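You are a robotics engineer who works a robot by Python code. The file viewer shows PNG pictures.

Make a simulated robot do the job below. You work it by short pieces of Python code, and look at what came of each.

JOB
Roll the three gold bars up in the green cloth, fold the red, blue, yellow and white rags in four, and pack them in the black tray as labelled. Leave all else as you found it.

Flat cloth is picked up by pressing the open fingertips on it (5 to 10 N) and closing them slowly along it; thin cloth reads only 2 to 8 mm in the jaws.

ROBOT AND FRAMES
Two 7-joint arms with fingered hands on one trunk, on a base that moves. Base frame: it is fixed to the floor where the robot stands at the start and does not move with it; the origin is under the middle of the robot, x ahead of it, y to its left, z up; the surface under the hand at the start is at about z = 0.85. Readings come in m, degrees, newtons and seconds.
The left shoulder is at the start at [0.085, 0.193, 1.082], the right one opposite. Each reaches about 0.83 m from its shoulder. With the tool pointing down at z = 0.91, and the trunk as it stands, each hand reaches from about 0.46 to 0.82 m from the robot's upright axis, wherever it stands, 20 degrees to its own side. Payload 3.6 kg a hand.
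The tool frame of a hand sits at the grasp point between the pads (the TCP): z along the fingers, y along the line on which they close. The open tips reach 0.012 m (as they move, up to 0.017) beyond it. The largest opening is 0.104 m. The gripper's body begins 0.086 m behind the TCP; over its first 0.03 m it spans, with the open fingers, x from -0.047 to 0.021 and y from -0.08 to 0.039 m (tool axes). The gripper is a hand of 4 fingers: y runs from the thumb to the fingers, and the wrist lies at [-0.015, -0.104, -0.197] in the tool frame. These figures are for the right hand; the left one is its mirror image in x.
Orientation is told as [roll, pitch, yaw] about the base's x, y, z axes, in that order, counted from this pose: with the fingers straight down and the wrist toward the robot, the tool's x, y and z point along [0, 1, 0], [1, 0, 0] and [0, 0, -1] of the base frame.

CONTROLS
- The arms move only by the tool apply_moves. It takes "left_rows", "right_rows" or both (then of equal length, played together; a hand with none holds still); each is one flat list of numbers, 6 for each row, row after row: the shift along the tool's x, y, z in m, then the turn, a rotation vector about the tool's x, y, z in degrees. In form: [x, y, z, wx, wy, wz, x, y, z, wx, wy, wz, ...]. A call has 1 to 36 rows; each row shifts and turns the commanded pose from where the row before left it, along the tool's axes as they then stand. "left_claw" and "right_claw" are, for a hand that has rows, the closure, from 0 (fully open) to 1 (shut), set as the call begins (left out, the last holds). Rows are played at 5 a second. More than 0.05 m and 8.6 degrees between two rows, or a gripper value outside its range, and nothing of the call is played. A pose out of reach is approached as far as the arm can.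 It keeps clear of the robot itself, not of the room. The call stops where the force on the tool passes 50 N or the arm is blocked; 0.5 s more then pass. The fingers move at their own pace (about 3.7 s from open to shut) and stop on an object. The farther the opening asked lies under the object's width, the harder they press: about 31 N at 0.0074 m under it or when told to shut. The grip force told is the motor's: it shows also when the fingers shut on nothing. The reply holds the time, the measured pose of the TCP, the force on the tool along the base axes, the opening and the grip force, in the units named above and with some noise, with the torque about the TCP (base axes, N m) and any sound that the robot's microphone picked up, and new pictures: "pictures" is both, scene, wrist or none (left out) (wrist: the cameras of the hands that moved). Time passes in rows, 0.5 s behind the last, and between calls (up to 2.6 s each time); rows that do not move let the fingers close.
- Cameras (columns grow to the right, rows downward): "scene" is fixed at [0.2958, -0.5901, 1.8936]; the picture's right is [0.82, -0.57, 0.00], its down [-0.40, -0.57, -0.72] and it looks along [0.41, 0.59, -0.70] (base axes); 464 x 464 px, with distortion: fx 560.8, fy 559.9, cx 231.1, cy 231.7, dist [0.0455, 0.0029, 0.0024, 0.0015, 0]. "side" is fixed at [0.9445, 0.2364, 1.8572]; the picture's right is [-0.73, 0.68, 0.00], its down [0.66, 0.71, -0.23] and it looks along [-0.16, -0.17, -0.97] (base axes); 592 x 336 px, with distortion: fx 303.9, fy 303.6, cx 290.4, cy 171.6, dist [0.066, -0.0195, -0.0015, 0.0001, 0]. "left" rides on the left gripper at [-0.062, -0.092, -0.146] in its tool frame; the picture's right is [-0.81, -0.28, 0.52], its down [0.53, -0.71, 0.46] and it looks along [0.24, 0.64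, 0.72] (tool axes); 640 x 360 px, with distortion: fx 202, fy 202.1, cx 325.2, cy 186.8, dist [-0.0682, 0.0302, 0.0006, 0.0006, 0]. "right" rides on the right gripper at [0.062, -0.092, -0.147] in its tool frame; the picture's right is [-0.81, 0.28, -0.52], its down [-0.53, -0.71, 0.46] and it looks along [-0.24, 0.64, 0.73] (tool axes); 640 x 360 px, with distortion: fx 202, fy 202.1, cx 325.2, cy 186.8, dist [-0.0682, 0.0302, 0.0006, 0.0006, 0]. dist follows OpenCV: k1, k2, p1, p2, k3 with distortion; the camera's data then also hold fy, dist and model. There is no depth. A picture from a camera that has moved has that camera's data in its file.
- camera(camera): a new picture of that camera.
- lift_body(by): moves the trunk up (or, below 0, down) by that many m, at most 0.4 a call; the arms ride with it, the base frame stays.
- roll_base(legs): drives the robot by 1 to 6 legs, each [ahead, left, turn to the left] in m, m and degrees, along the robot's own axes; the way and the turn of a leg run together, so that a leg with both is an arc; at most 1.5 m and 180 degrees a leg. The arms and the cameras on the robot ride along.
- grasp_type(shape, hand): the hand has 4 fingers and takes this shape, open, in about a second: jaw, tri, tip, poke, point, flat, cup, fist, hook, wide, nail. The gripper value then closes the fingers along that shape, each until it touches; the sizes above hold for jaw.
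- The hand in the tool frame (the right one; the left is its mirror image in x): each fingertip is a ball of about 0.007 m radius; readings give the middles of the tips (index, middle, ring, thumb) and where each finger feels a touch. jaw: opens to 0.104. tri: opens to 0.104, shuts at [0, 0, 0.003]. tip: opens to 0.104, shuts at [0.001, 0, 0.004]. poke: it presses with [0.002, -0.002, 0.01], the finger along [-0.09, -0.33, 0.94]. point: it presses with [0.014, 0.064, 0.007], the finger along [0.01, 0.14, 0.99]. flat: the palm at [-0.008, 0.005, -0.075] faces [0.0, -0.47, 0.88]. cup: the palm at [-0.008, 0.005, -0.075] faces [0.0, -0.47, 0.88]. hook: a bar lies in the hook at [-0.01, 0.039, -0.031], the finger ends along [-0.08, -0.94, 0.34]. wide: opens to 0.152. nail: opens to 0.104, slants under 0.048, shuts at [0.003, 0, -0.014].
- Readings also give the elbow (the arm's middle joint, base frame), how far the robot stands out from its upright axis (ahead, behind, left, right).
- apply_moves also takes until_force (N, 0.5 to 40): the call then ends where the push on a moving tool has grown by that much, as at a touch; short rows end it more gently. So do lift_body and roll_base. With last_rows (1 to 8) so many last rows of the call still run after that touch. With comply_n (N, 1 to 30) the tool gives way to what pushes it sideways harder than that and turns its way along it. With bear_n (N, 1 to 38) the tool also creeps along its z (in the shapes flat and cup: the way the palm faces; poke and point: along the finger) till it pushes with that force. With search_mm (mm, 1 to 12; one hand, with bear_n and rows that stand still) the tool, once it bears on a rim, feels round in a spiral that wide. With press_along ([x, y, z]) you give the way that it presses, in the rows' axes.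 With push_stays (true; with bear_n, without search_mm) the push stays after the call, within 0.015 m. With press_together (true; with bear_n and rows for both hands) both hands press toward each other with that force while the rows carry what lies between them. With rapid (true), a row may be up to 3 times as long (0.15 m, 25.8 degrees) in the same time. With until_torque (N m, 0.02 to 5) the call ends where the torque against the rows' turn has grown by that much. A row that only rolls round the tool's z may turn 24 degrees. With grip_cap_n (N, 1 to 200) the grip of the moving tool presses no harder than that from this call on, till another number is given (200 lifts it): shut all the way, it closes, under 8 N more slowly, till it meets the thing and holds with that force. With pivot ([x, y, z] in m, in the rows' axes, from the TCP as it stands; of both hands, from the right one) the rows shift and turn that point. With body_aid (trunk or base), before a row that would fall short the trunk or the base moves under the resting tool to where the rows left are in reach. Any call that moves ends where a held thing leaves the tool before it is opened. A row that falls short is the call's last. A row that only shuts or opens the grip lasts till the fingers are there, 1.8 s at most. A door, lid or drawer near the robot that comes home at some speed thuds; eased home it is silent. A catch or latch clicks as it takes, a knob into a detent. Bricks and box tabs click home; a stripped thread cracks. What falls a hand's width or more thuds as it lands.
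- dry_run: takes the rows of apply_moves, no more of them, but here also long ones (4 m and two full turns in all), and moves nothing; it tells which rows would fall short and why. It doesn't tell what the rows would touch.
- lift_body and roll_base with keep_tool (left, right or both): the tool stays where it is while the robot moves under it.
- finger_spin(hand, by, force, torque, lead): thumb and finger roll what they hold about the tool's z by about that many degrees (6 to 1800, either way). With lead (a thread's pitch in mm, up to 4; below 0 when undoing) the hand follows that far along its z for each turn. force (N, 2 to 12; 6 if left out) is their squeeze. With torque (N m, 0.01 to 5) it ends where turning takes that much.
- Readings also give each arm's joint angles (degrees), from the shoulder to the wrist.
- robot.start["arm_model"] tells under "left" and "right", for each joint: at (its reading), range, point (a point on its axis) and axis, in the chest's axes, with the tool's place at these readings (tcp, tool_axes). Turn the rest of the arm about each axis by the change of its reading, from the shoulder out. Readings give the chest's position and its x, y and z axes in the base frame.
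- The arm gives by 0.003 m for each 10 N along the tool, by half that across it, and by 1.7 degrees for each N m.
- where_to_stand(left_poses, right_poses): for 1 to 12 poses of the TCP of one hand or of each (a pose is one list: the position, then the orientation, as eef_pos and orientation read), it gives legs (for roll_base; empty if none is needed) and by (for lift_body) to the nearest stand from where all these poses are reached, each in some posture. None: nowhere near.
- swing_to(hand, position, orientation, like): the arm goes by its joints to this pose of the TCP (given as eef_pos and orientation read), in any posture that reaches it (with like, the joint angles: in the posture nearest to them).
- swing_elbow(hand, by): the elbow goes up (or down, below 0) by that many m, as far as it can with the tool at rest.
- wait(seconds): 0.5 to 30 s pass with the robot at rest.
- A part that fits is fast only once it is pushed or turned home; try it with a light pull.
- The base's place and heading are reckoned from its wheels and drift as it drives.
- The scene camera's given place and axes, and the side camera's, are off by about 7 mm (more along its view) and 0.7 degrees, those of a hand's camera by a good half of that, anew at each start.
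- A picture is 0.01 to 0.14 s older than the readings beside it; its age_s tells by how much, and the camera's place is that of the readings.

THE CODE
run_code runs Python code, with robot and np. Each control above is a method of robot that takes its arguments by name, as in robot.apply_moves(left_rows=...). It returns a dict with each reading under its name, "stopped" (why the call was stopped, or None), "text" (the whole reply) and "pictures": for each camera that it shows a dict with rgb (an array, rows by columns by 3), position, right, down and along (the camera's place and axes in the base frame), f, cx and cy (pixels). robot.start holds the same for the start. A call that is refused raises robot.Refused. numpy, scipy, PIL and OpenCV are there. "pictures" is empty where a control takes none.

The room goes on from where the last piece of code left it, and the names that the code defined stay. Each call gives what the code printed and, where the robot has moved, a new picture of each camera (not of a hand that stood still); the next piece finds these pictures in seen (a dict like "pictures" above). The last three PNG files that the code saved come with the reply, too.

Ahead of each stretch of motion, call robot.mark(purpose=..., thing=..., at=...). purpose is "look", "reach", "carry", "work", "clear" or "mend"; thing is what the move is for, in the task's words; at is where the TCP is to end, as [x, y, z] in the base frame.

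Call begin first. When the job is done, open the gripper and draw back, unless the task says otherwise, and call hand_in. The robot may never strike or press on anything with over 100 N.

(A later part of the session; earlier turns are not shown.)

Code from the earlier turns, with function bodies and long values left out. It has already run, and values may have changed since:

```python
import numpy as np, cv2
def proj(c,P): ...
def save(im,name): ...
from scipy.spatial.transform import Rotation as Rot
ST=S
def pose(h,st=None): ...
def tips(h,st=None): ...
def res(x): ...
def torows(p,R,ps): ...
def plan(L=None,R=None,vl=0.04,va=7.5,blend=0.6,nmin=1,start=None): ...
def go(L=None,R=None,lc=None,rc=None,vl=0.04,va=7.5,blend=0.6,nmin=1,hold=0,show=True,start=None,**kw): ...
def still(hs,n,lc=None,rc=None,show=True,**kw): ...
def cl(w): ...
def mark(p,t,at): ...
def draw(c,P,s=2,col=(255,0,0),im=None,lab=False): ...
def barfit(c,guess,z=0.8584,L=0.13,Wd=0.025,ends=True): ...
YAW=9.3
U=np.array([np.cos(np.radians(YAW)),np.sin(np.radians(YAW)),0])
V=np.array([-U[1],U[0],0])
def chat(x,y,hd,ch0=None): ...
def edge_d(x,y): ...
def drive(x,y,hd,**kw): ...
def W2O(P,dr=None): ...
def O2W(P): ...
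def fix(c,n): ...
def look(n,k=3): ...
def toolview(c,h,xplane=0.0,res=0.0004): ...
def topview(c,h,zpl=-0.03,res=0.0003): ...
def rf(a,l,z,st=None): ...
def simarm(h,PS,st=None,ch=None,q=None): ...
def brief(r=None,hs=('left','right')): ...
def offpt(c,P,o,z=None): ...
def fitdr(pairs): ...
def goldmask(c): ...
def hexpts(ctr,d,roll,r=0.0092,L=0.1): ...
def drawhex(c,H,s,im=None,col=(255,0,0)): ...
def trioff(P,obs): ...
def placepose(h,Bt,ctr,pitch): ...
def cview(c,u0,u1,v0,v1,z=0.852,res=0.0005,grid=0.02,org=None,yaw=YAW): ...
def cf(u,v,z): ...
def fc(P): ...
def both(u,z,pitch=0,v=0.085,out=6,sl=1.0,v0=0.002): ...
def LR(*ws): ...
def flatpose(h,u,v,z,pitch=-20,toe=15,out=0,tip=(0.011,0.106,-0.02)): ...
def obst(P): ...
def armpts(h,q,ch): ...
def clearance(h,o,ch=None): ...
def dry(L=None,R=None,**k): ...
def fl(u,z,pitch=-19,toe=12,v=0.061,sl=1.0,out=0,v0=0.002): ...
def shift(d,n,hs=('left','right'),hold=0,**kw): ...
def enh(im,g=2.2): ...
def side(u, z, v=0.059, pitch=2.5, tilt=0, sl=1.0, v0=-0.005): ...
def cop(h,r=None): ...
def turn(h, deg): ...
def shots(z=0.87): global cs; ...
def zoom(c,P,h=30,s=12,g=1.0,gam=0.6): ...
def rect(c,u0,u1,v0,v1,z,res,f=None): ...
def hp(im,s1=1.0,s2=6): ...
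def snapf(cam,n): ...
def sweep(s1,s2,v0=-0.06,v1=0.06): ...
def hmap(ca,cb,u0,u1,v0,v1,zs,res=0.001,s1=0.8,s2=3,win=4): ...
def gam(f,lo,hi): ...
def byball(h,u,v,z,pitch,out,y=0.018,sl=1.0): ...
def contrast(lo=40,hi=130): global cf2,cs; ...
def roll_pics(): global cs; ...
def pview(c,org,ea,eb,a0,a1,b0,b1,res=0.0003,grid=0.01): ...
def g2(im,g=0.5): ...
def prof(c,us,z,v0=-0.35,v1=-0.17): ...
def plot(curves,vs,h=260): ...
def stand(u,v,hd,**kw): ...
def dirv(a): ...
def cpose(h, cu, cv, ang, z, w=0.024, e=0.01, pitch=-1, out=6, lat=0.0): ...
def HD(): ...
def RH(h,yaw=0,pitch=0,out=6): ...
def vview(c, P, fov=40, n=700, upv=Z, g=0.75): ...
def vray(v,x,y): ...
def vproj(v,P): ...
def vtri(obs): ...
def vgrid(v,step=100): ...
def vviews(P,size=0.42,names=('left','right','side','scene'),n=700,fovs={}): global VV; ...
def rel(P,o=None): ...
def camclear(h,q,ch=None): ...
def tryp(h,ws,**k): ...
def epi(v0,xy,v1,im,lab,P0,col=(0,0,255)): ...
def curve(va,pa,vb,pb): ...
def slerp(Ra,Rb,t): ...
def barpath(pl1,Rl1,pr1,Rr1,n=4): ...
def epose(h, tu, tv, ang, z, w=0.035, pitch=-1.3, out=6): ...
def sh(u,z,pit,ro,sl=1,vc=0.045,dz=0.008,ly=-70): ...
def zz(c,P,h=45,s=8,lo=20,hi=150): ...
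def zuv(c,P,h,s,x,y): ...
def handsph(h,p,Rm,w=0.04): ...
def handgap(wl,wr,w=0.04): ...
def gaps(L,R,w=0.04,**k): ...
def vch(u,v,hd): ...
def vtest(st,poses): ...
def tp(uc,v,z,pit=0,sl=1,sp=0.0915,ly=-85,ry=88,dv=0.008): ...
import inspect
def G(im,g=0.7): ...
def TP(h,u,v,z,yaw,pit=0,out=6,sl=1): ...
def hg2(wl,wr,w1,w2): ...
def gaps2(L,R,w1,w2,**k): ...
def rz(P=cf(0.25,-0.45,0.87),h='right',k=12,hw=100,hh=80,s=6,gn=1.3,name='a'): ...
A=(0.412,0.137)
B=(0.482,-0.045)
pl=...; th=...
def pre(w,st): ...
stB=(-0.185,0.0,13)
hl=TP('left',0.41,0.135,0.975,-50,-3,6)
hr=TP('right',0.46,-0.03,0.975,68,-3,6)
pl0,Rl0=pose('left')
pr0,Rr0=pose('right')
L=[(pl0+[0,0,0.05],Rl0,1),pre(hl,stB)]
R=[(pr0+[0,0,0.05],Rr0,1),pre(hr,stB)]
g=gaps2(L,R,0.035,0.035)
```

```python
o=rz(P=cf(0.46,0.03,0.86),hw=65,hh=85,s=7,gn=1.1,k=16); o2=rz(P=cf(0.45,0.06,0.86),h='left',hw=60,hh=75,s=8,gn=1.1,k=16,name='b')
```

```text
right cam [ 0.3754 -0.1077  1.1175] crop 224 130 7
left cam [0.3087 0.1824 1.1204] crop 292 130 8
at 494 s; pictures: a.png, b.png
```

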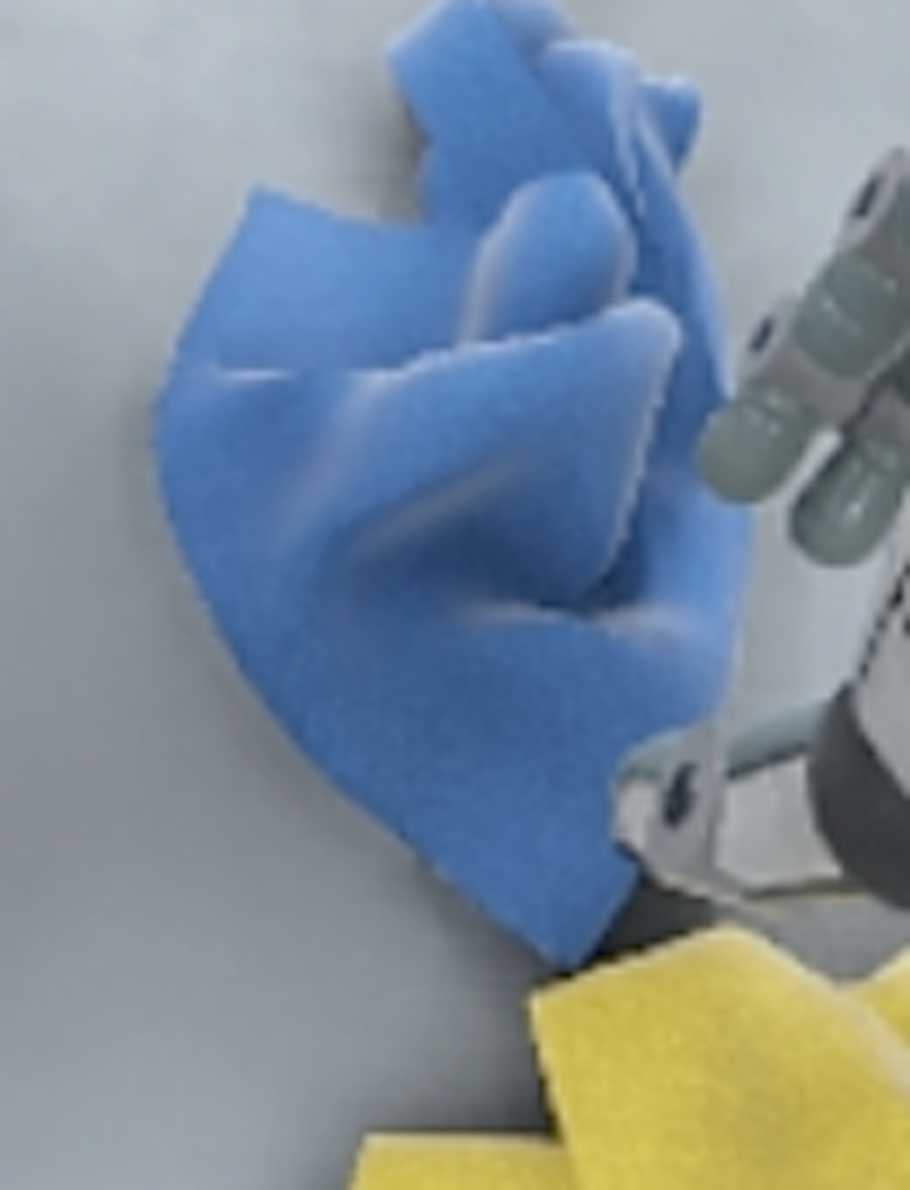

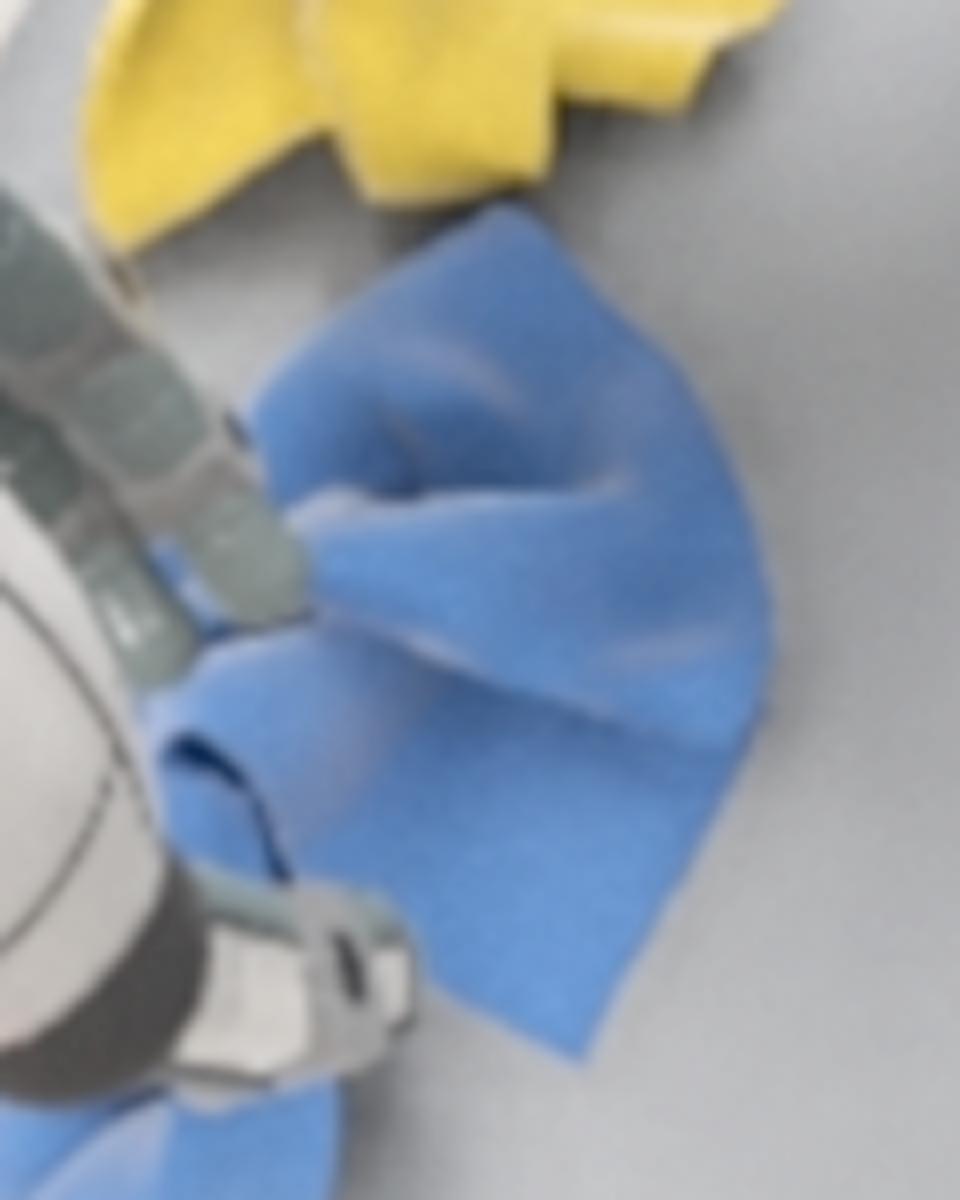

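```python
def zc(c,P,h,n=600,gn=1.0,g=0.8):
    x,y=np.round(proj(c,P).ravel()).astype(int); f=c['f32'] if 'f32' in c else c['rgb'].astype(np.float32)
    f=np.pad(f,((100,100),(100,100),(0,0)))[y+100-h:y+100+h,x+100-h:x+100+h]
    return G(np.clip(cv2.resize(f*gn,(n,n),interpolation=cv2.INTER_CUBIC),0,255),g)
P=cf(0.47,-0.01,0.855)
s0=fix(dict(robot.start['pictures']['scene']),'scene')
ims=[zc(snapf('scene',24),P,24),zc(s0,P,30),zc(snapf('right',24),cf(0.465,-0.02,0.855),28,gn=1.2),zc(snapf('left',24),cf(0.47,-0.02,0.855),22)]
save(np.vstack([np.hstack(ims[:2]),np.hstack(ims[2:])]),'a')
```

```text
at 494 s; pictures: a.png
```

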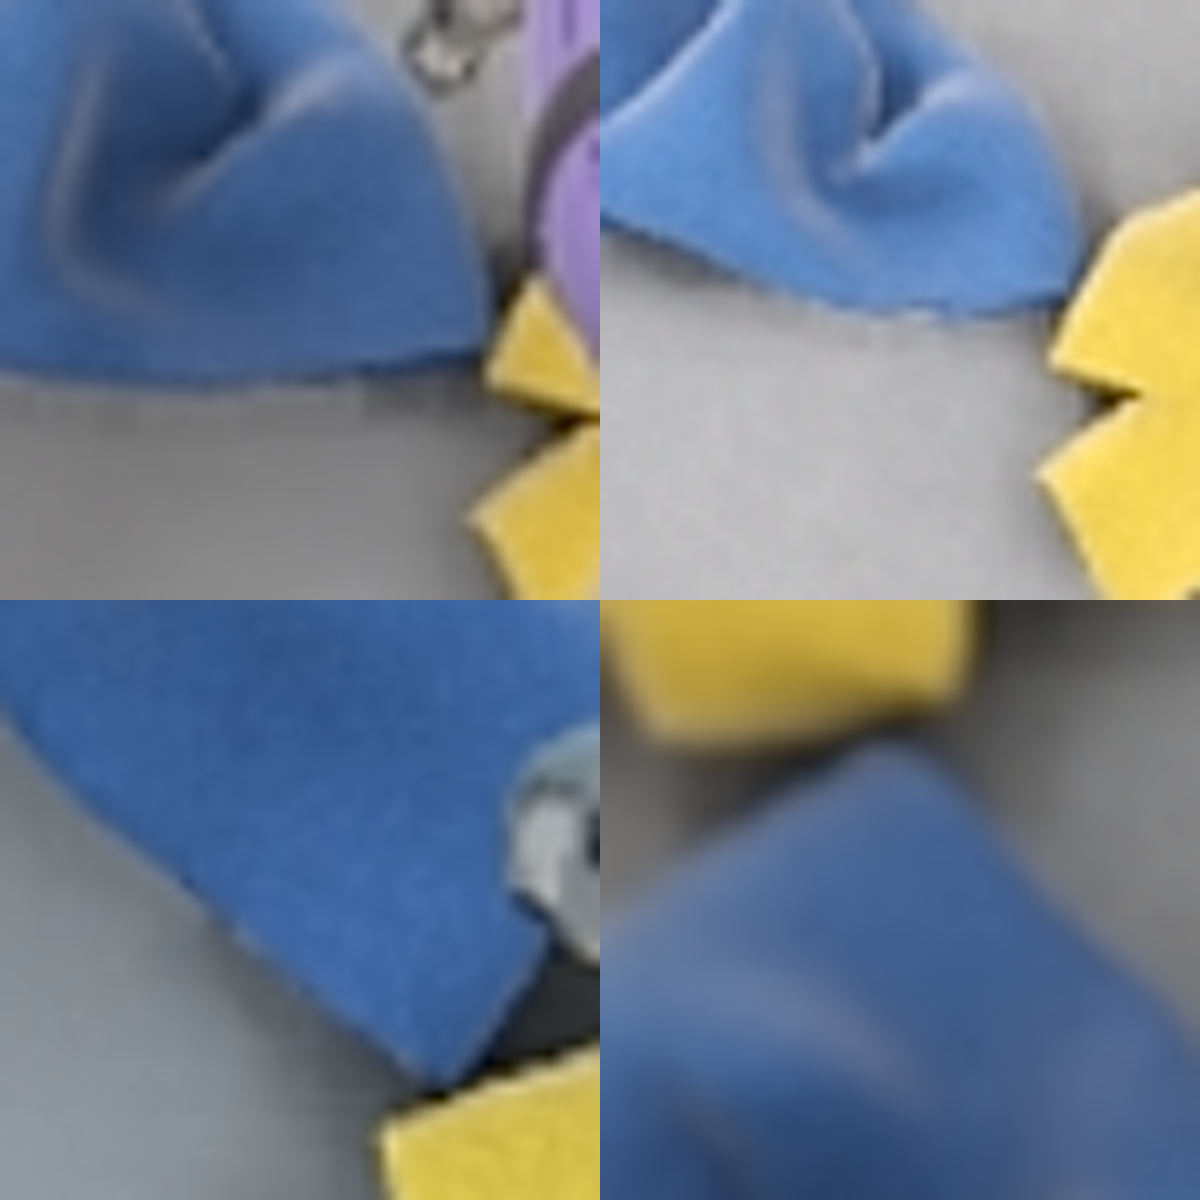

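```python
def pinch(hs,cap=15,n=10,bn=7):
    r=still(hs,5,bear_n=bn,show=False)
    r=still(hs,n,lc=1.0 if 'left' in hs else None,rc=1.0 if 'right' in hs else None,grip_cap_n=cap,bear_n=bn)
    return r
pA=epose('left',0.4155,0.1285,-52,0.866)
L=[(pA[0]+[0,0,0.04],pA[1],1),(pA[0]+[0,0,0.002],pA[1],1)]
R=[TP('right',0.43,-0.07,0.98,68,-3,6)]
print(gaps2(L,R,0.035,0.035))
if dry(L,R):
    mark('reach','blue rag',pA[0]); r=go(L,R,vl=0.025)
    print([fc(p).round(3) for p in tips('left')])
    o2=rz(P=cf(0.43,0.11,0.853),h='left',hw=70,hh=60,s=7,gn=1.1,k=6,name='b')
```

```text
[0.071, 0.068, 0.075, 0.092, 0.102, 0.103]
6 rows: every row is in reach
   left low elbow [0.511 0.417 1.045] end q [ 94.  11. -58.  55.  79. -66. -31.] err 0.0 clear (np.float64(0.124), 'j7', 'table', 5)
   right low elbow [ 0.697 -0.172  1.13 ] end q [109.  53. -73.  81. 107. -66. -31.] err 0.0001 clear (np.float64(0.162), 'elbow', 'tray', 1)
   arm to arm (np.float64(0.241), 'cam', 'cam', 1)
t 495.6 stopped: None
  left [0.8521 0.2743 0.8677] [ -6.2  -1.2 -42.5] F [0.1, 0.0, -0.1] w 0.0345 g 0.0 elb [0.511, 0.416, 1.043]
  right [0.8806 0.0981 0.9801] [ 6.1 -2.8 77.3] F [-0.4, -0.3, 0.3] w 0.0345 g 0.0 elb [0.679, -0.215, 1.13]
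[array([0.441, 0.086, 0.865]), array([0.454, 0.096, 0.862]), array([0.467, 0.106, 0.866]), array([0.414, 0.13 , 0.864])]
left cam [0.3347 0.1553 1.0163] crop 260 170 7
at 496 s; pictures: scene, right, left, side, b.png
```

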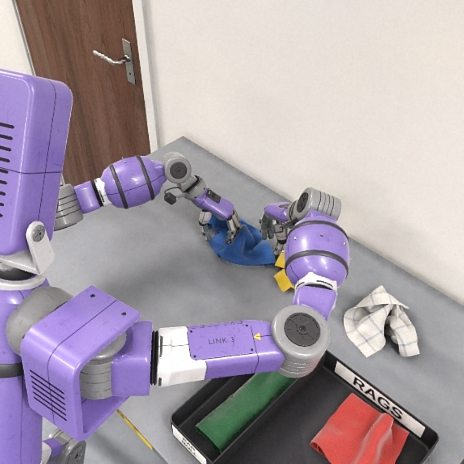

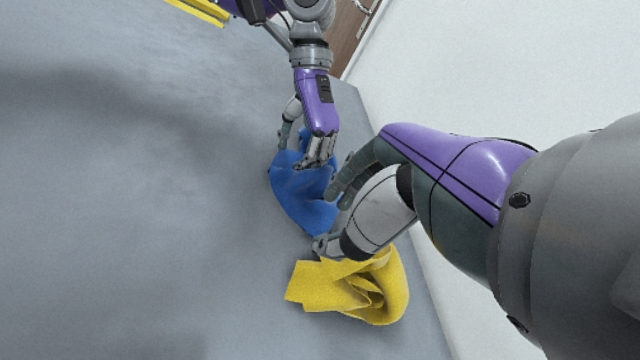

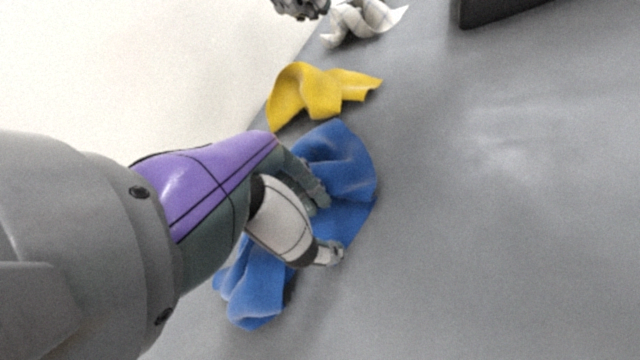

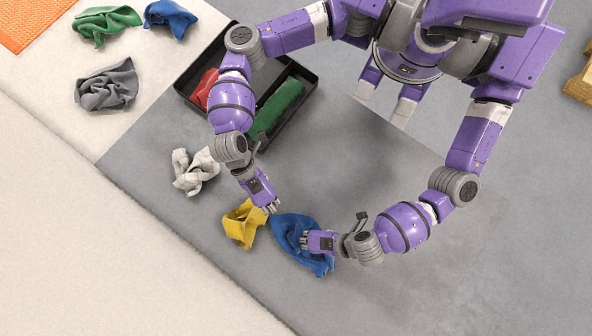

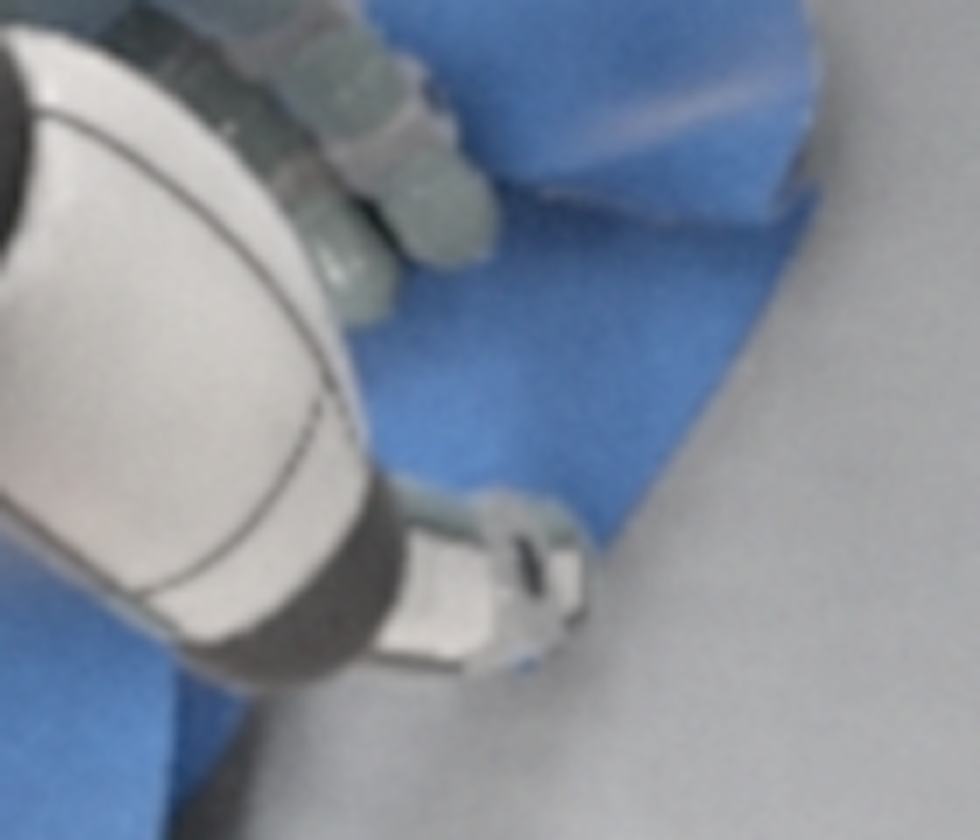

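```python
mark('reach','blue rag',pA[0]); r=pinch(('left',))
p,Rm=pose('left')
L=[(p+[0,0,0.04],Rm,1),TP('left',0.385,0.15,0.935,-50,-2,6),TP('left',0.335,0.195,0.935,-48,-2,6)]
if dry(L=L):
    mark('work','blue rag',L[-1][0]); r=go(L=L,vl=0.02,hold=1)
    cs={n:look(n,8) for n in ['left','right','side','scene']}
    save(np.hstack([G(cview(cs[n],0.28,0.60,-0.08,0.26,z=0.853,res=0.0005,grid=0.02),0.8) for n in ['right','side']]),'a')
    save(zc(cs['scene'],cf(0.42,0.08,0.87),60,900),'b')
```

```text
t 501.1 stopped: None
  left [0.8526 0.2729 0.8644] [ -6.   -1.4 -42.5] F [-0.5, -1.0, 6.7] w 0.0 g 14.9 elb [0.511, 0.414, 1.041]
     left_mean force : [-0.01, -0.94, 6.85]
     right_mean force : [-0.39, -0.07, 0.29]
8 rows: every row is in reach
   left low elbow [0.415 0.519 1.041] end q [ 88.  36. -51.  93.  81. -73. -14.] err 0.0003 clear (np.float64(0.122), 'j7', 'table', 0)
t 504.0 stopped: None
  left [0.7444 0.3441 0.9312] [ -5.9  -2.  -39.1] F [0.3, 0.2, -0.4] w 0.0 g 14.2 elb [0.414, 0.519, 1.039]
at 504 s; pictures: scene, left, side, a.png, b.png
```

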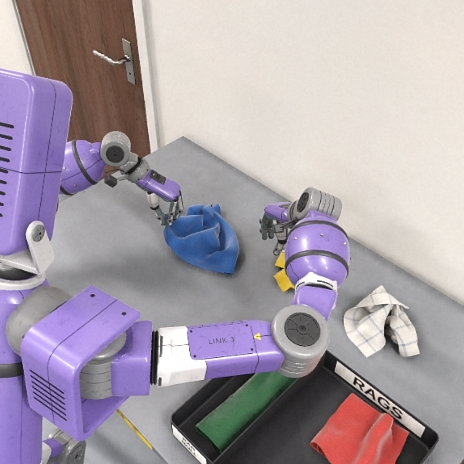

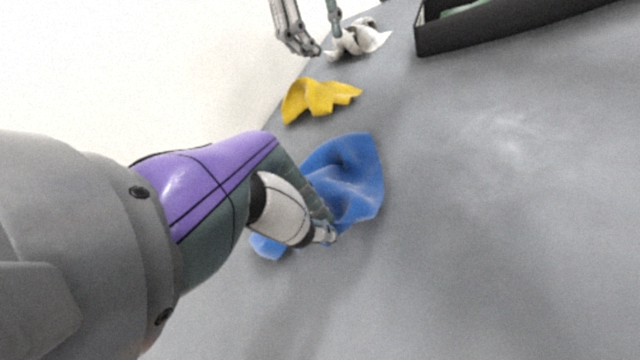

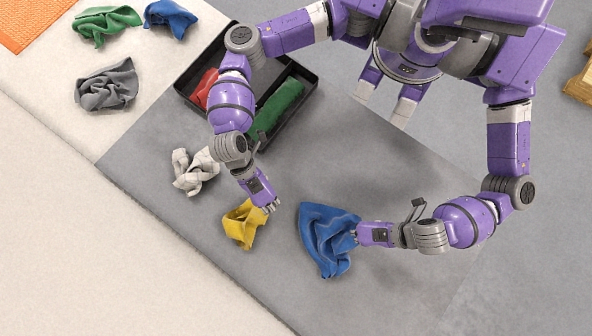

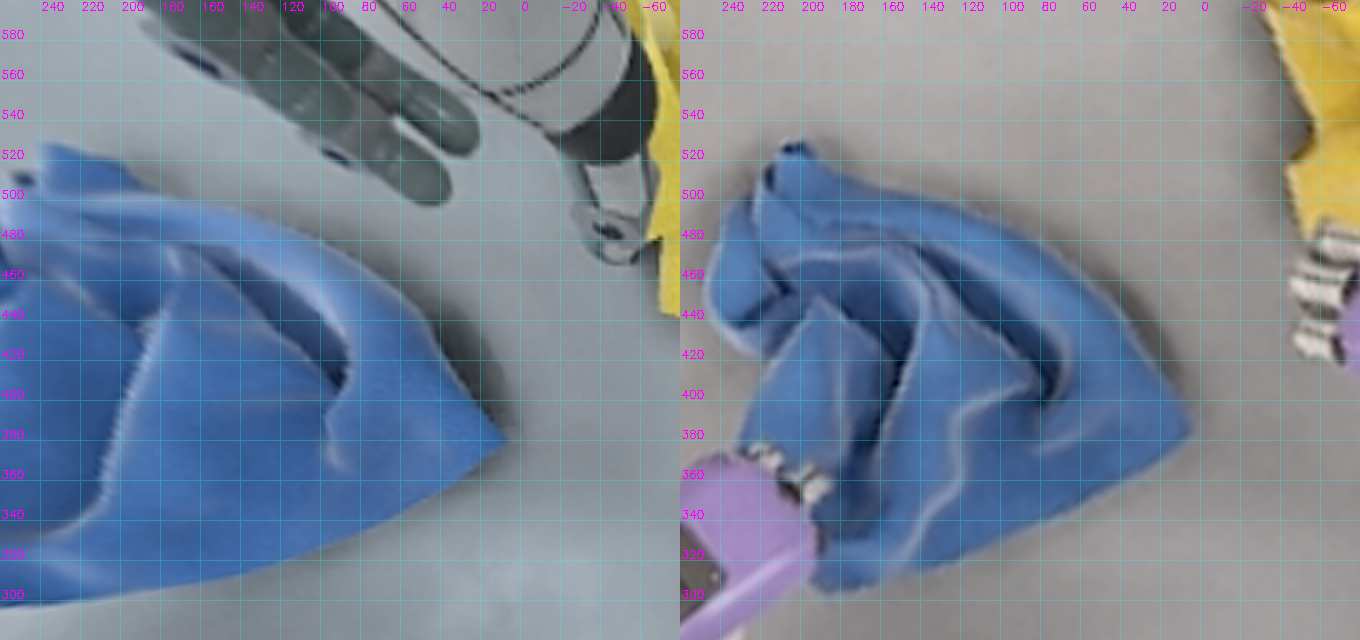

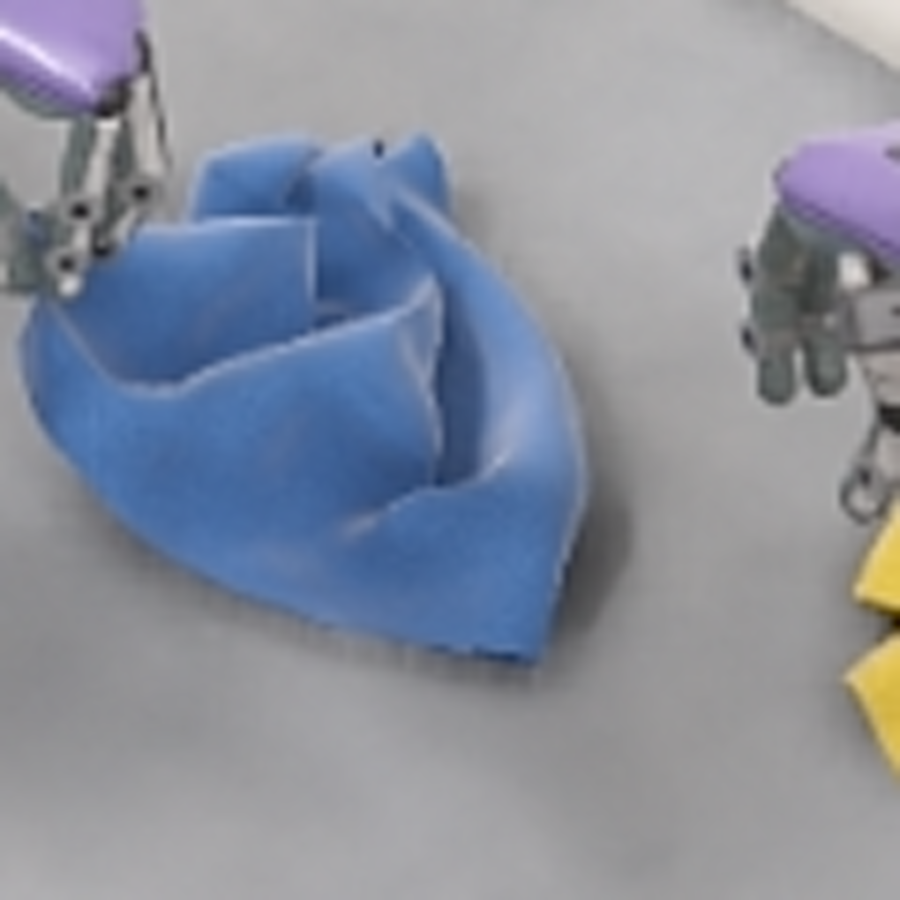

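```python
pH=epose('right',0.370,0.050,100,0.866,out=4)
print(fc(pH[0]),hg2(pose('left'),pH,0.0,0.035))
R=[TP('right',0.385,0.02,0.94,88,-2,5),(pH[0]+[0,0,0.035],pH[1],1),(pH[0]+[0,0,0.002],pH[1],1)]
print(gaps2([(pose('left')[0],pose('left')[1],1)],R,0,0.035)); print(dry(R=R))
print(vtest(stB,{'right':[pH]}))
```

```text
[0.3657 0.0741 0.866 ] (0.046, 2, 4)
[0.194, 0.177, 0.141, 0.104, 0.069, 0.046, 0.044, 0.045, 0.045]
9 rows: every row is in reach
   right low elbow [ 0.699 -0.106  1.076] end q [100.  31. -76.  73. 106. -66. -53.] err 0.0002 clear (np.float64(0.097), 'bulb', 'tray', 8)
True
{'right': ('err 0.000/0', 'cam', np.float64(0.03), (np.float64(0.094), 'bulb', 'tray', 0), array([100.,  33., -77.,  76., 106., -65., -51.]))}
at 504 s; pictures: scene, side
```

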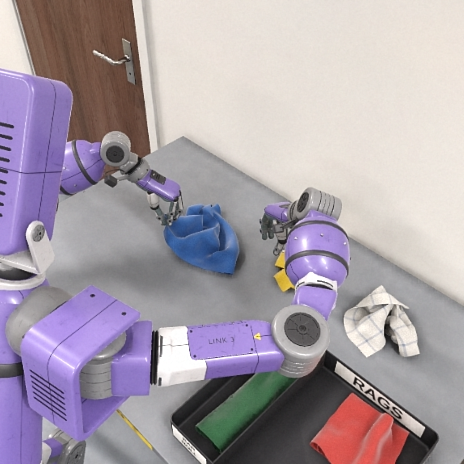

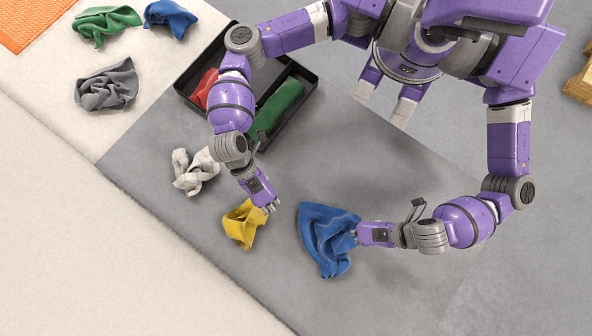

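```python
mark('reach','blue rag',pH[0]); r=go(R=R[:2],vl=0.03)
o=rz(P=cf(0.38,0.04,0.853),hw=80,hh=70,s=7,gn=1.2,k=16)
```

```text
t 506.1 stopped: None
  right [0.7942 0.2294 0.9009] [  3.9  -1.4 109.2] F [-0.6, -0.1, 0.5] w 0.0345 g 0.0 elb [0.7031, -0.109, 1.089]
right cam [ 0.332  -0.0322  1.0448] crop 221 202 7
at 506 s; pictures: scene, right, side, a.png
```

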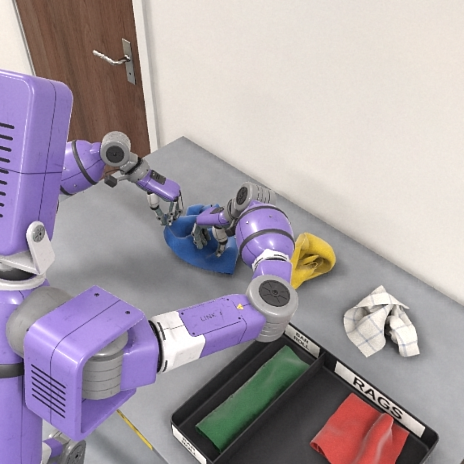

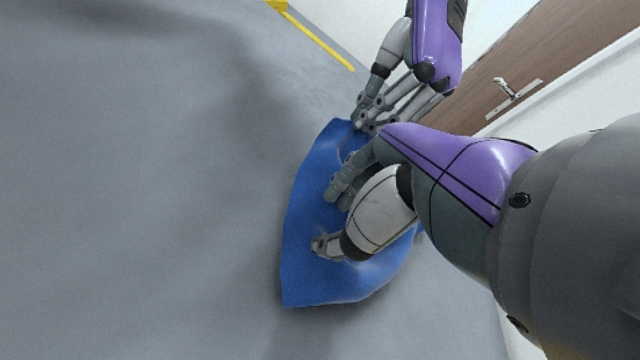

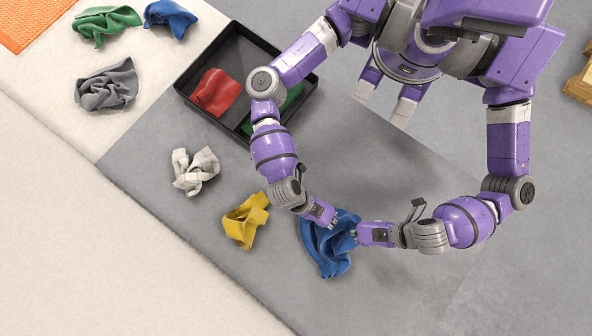

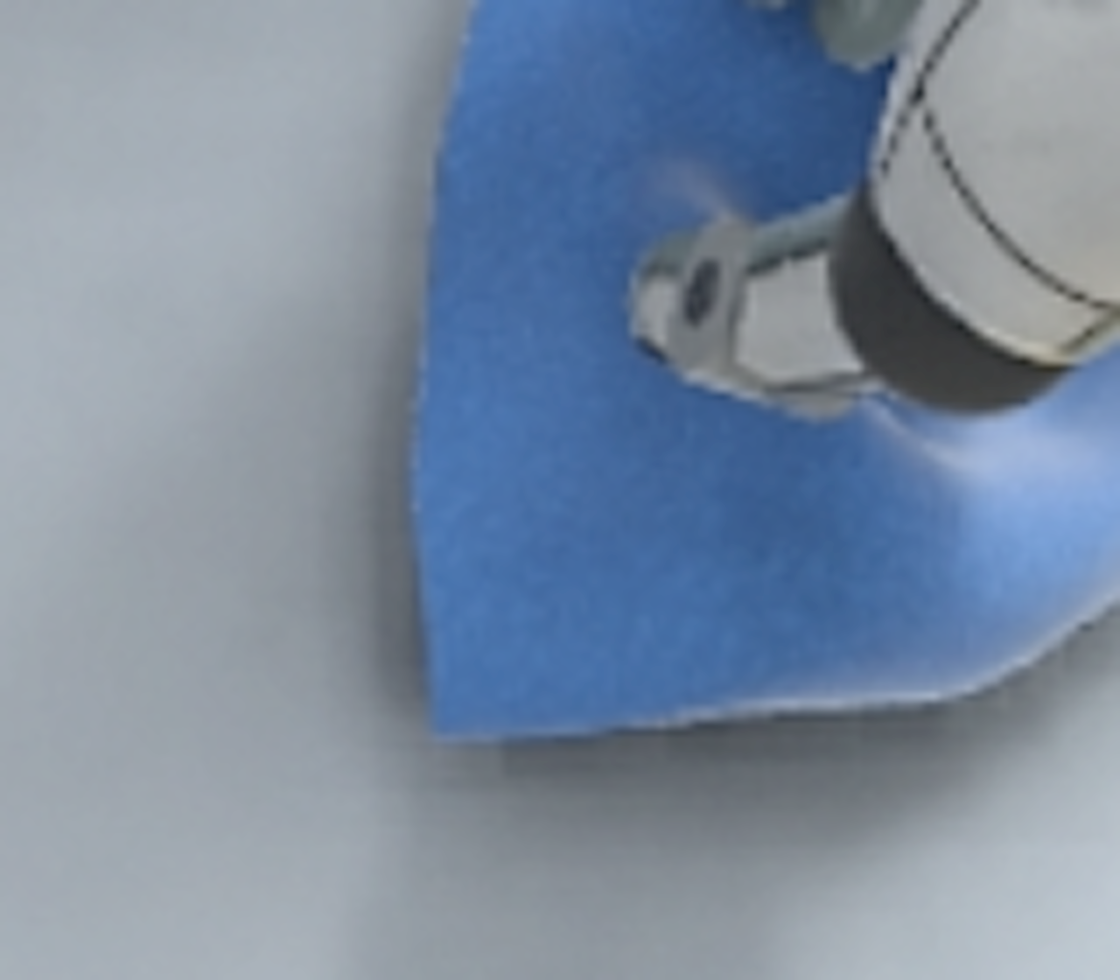

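```python
r=go(R=R[2:],vl=0.02,show=False); r=pinch(('right',))
p,Rm=pose('right'); pl,Rl=pose('left')
R=[(p+[0,0,0.05],Rm,1),(p+[0,0,0.135]-V*0.012-U*0.015,Rm,1)]; L=[(pl+[0,0,0.06]-U*0.015,Rl,1)]
print(gaps2(L,R,0,0))
if dry(L,R):
    mark('work','blue rag',R[-1][0]); r=go(L,R,vl=0.02,hold=2)
    cs={n:snapf(n,8) for n in ['left','right','side','scene']}
    P=cf(0.37,0.08,0.93)
    save(np.hstack([zc(cs['scene'],P,65,700),zc(cs['left'],P,95,700)]),'a')
    o=rz(P=cf(0.36,0.06,0.93),hw=80,hh=70,s=7,gn=1.2,k=8,name='b')
```

```text
t 512.8 stopped: None
  right [0.7933 0.2302 0.8634] [  3.7  -1.7 109.1] F [-1.3, 1.1, 7.5] w 0.0 g 15.0 elb [0.698, -0.107, 1.069]
     left_mean force : [0.72, -0.9, -1.05]
     right_mean force : [-1.44, 0.89, 7.09]
[0.045, 0.043, 0.043, 0.044, 0.045, 0.046, 0.047]
7 rows: every row is in reach
   left low elbow [0.414 0.519 1.038] end q [ 93.  37. -48.  97.  84. -79. -10.] err 0.0003 clear (np.float64(0.131), 'elbow', 'table', 0)
   right low elbow [ 0.697 -0.107  1.07 ] end q [111.  36. -71.  83. 110. -76. -41.] err 0.0003 clear (np.float64(0.092), 'bulb', 'tray', 0)
   arm to arm (np.float64(0.205), 'j7', 'j7', 2)
t 515.2 stopped: None
  left [0.7294 0.3411 0.9911] [ -5.9  -2.  -39.1] F [0.3, -0.3, -0.4] w 0.0 g 15.2 elb [0.417, 0.527, 1.062]
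  right [0.7813 0.2156 0.9952] [  3.9  -1.5 109.1] F [-0.6, 0.1, 0.2] w 0.0 g 15.3 elb [0.707, -0.126, 1.126]
     left_mean force : [0.3, -0.27, -0.43]
     right_mean force : [-0.5, 0.1, 0.16]
right cam [ 0.3168 -0.0438  1.1392] crop 225 177 7
at 515 s; pictures: scene, right, left, side, a.png, b.png
```

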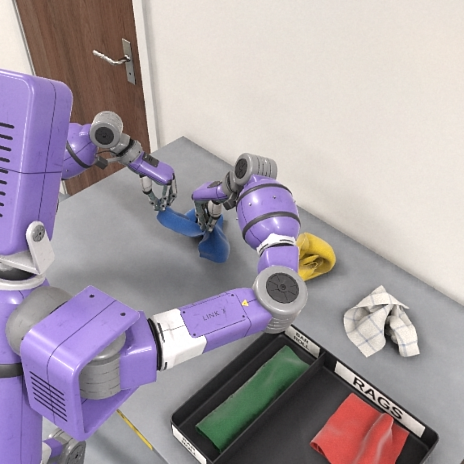

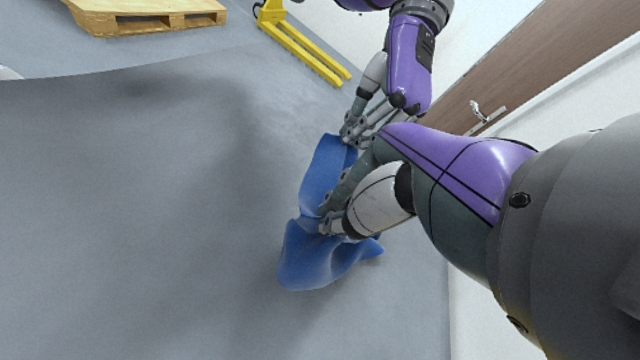

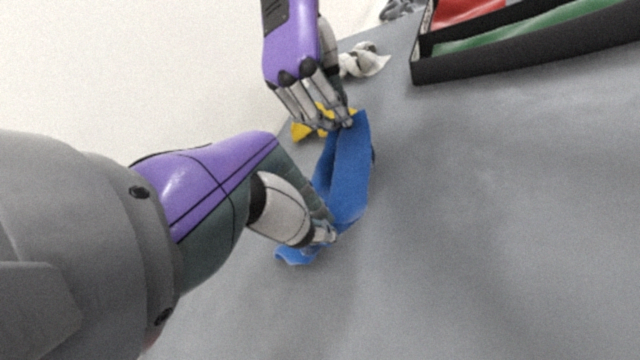

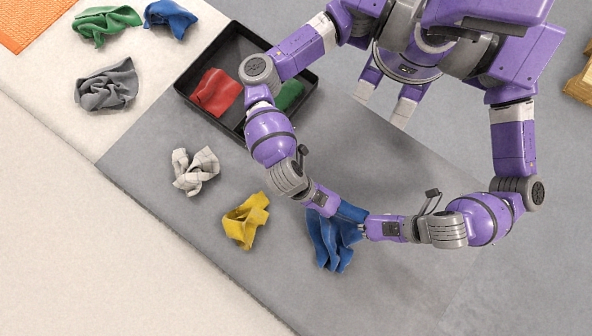

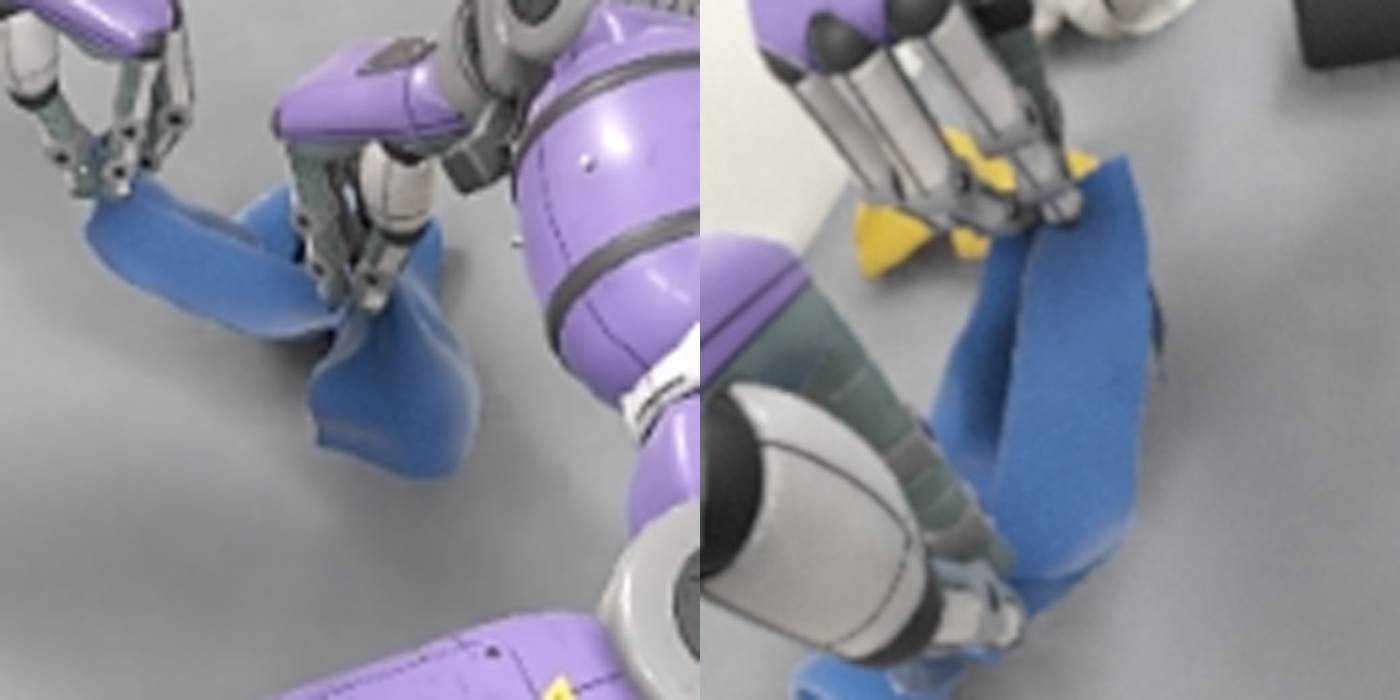

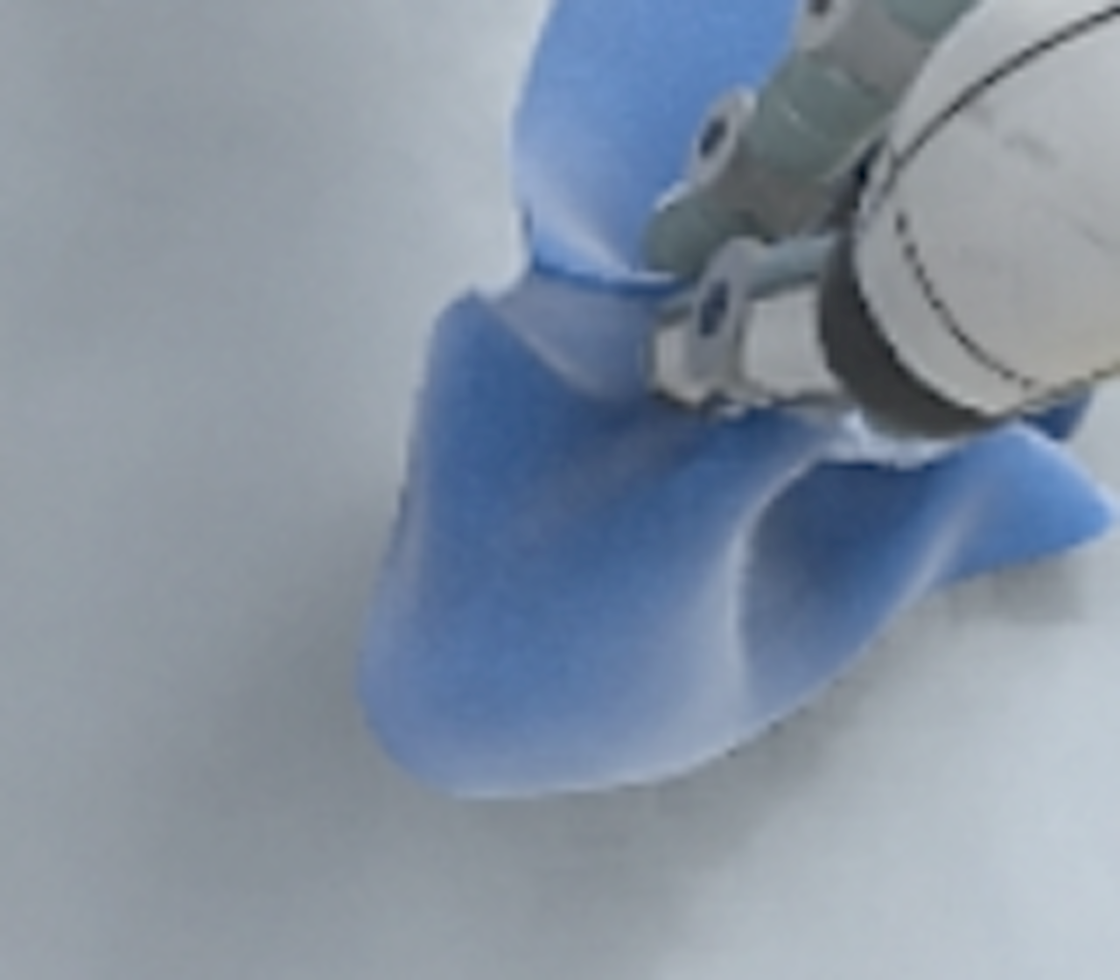

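```python
L=[TP('left',0.36,0.195,1.09,-48,-6,6),TP('left',0.385,0.195,1.17,-48,-10,6)]
R=[TP('right',0.375,0.058,1.09,88,-5,4),TP('right',0.395,0.055,1.17,78,-10,4)]
print(gaps2(L,R,0,0))
if dry(L,R):
    mark('work','blue rag',R[-1][0]); r=go(L,R,vl=0.025,hold=3)
    cs={n:snapf(n,8) for n in ['left','right','side','scene']}
    P=cf(0.39,0.12,1.03)
    save(np.hstack([zc(cs['scene'],P,95,800),zc(cs['side'],P,60,800)]),'a')
```

```text
[0.047, 0.048, 0.051, 0.054, 0.057, 0.06, 0.061, 0.062]
8 rows: every row is in reach
   left low elbow [0.418 0.527 1.063] end q [116.  25. -43.  70.  90. -88. -15.] err 0.0 clear (np.float64(0.156), 'elbow', 'table', 0)
   right low elbow [ 0.707 -0.126  1.127] end q [125.  36. -64.  75. 110. -78. -21.] err 0.0003 clear (np.float64(0.159), 'elbow', 'tray', 0)
   arm to arm (np.float64(0.212), 'j7', 'j7', 0)
t 518.2 stopped: None
  left [0.7944 0.3523 1.1697] [ -5.9 -10.  -38.7] F [0.2, -0.2, -0.6] w 0.0 g 14.8 elb [0.483, 0.492, 1.165]
  right [0.826  0.2158 1.17  ] [ 4.  -9.8 87.5] F [-0.4, 0.2, 0.2] w 0.0 g 14.7 elb [0.7041, -0.13, 1.205]
     left_mean force : [0.25, -0.26, -0.59]
     right_mean force : [-0.45, 0.16, 0.1]
at 523 s; pictures: scene, right, left, side, a.png
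```

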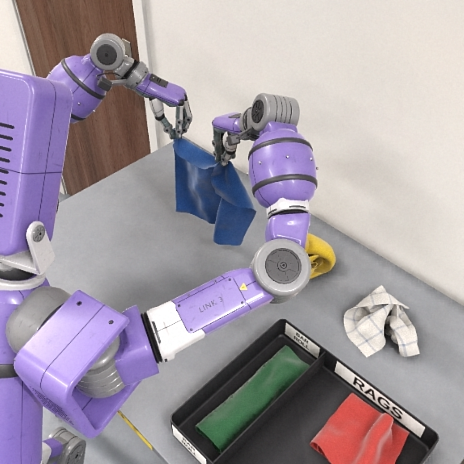

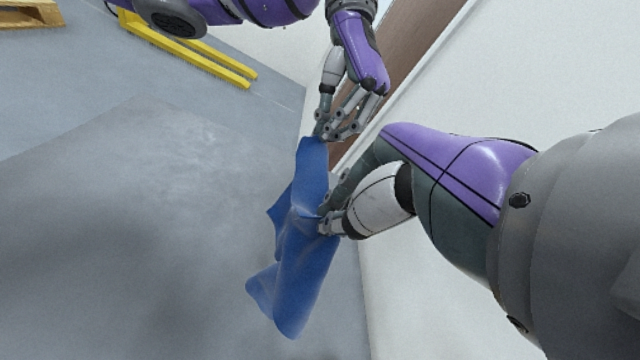

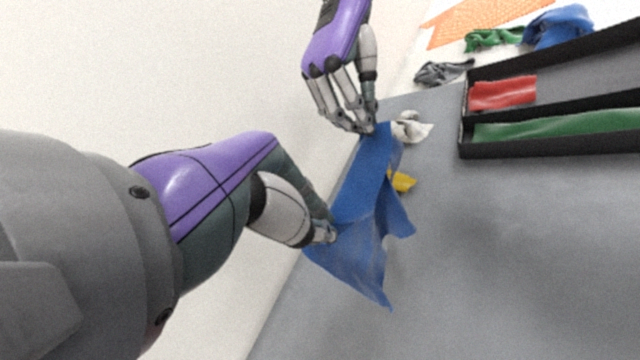

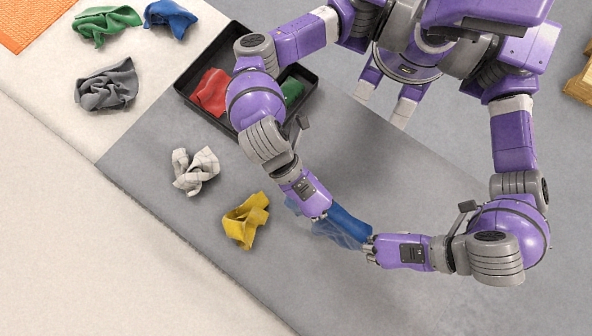

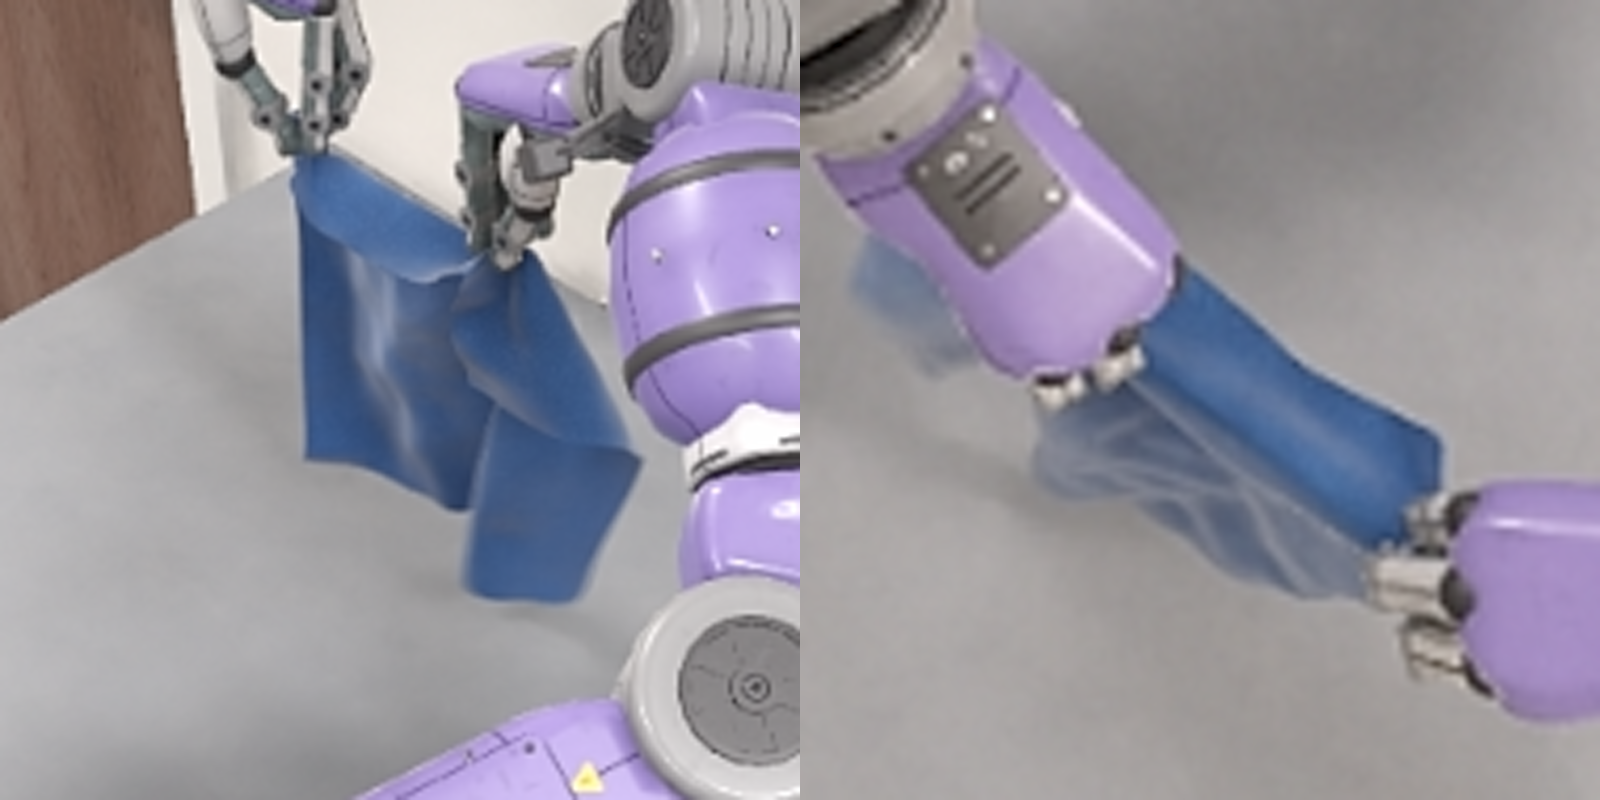

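```python
cs={n:snapf(n,10) for n in ['left','right','side','scene']}
P=cf(0.375,0.07,1.04)
vviews(P,size=0.40,n=640,fovs={'left':80,'right':90})
print(type(VV['left']), VV['left'].keys() if isinstance(VV['left'],dict) else '')
ims=[G(vgrid(VV[k]),0.75) for k in ['scene','side','left','right']]
save(np.vstack([np.hstack(ims[:2]),np.hstack(ims[2:])]),'a')
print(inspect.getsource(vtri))
```

```text
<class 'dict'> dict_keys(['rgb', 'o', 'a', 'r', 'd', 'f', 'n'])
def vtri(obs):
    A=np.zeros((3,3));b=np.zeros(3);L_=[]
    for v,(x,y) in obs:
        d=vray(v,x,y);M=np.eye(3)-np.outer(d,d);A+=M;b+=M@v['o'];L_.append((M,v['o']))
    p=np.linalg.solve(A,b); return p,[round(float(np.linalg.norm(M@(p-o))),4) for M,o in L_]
at 524 s; pictures: a.png
```

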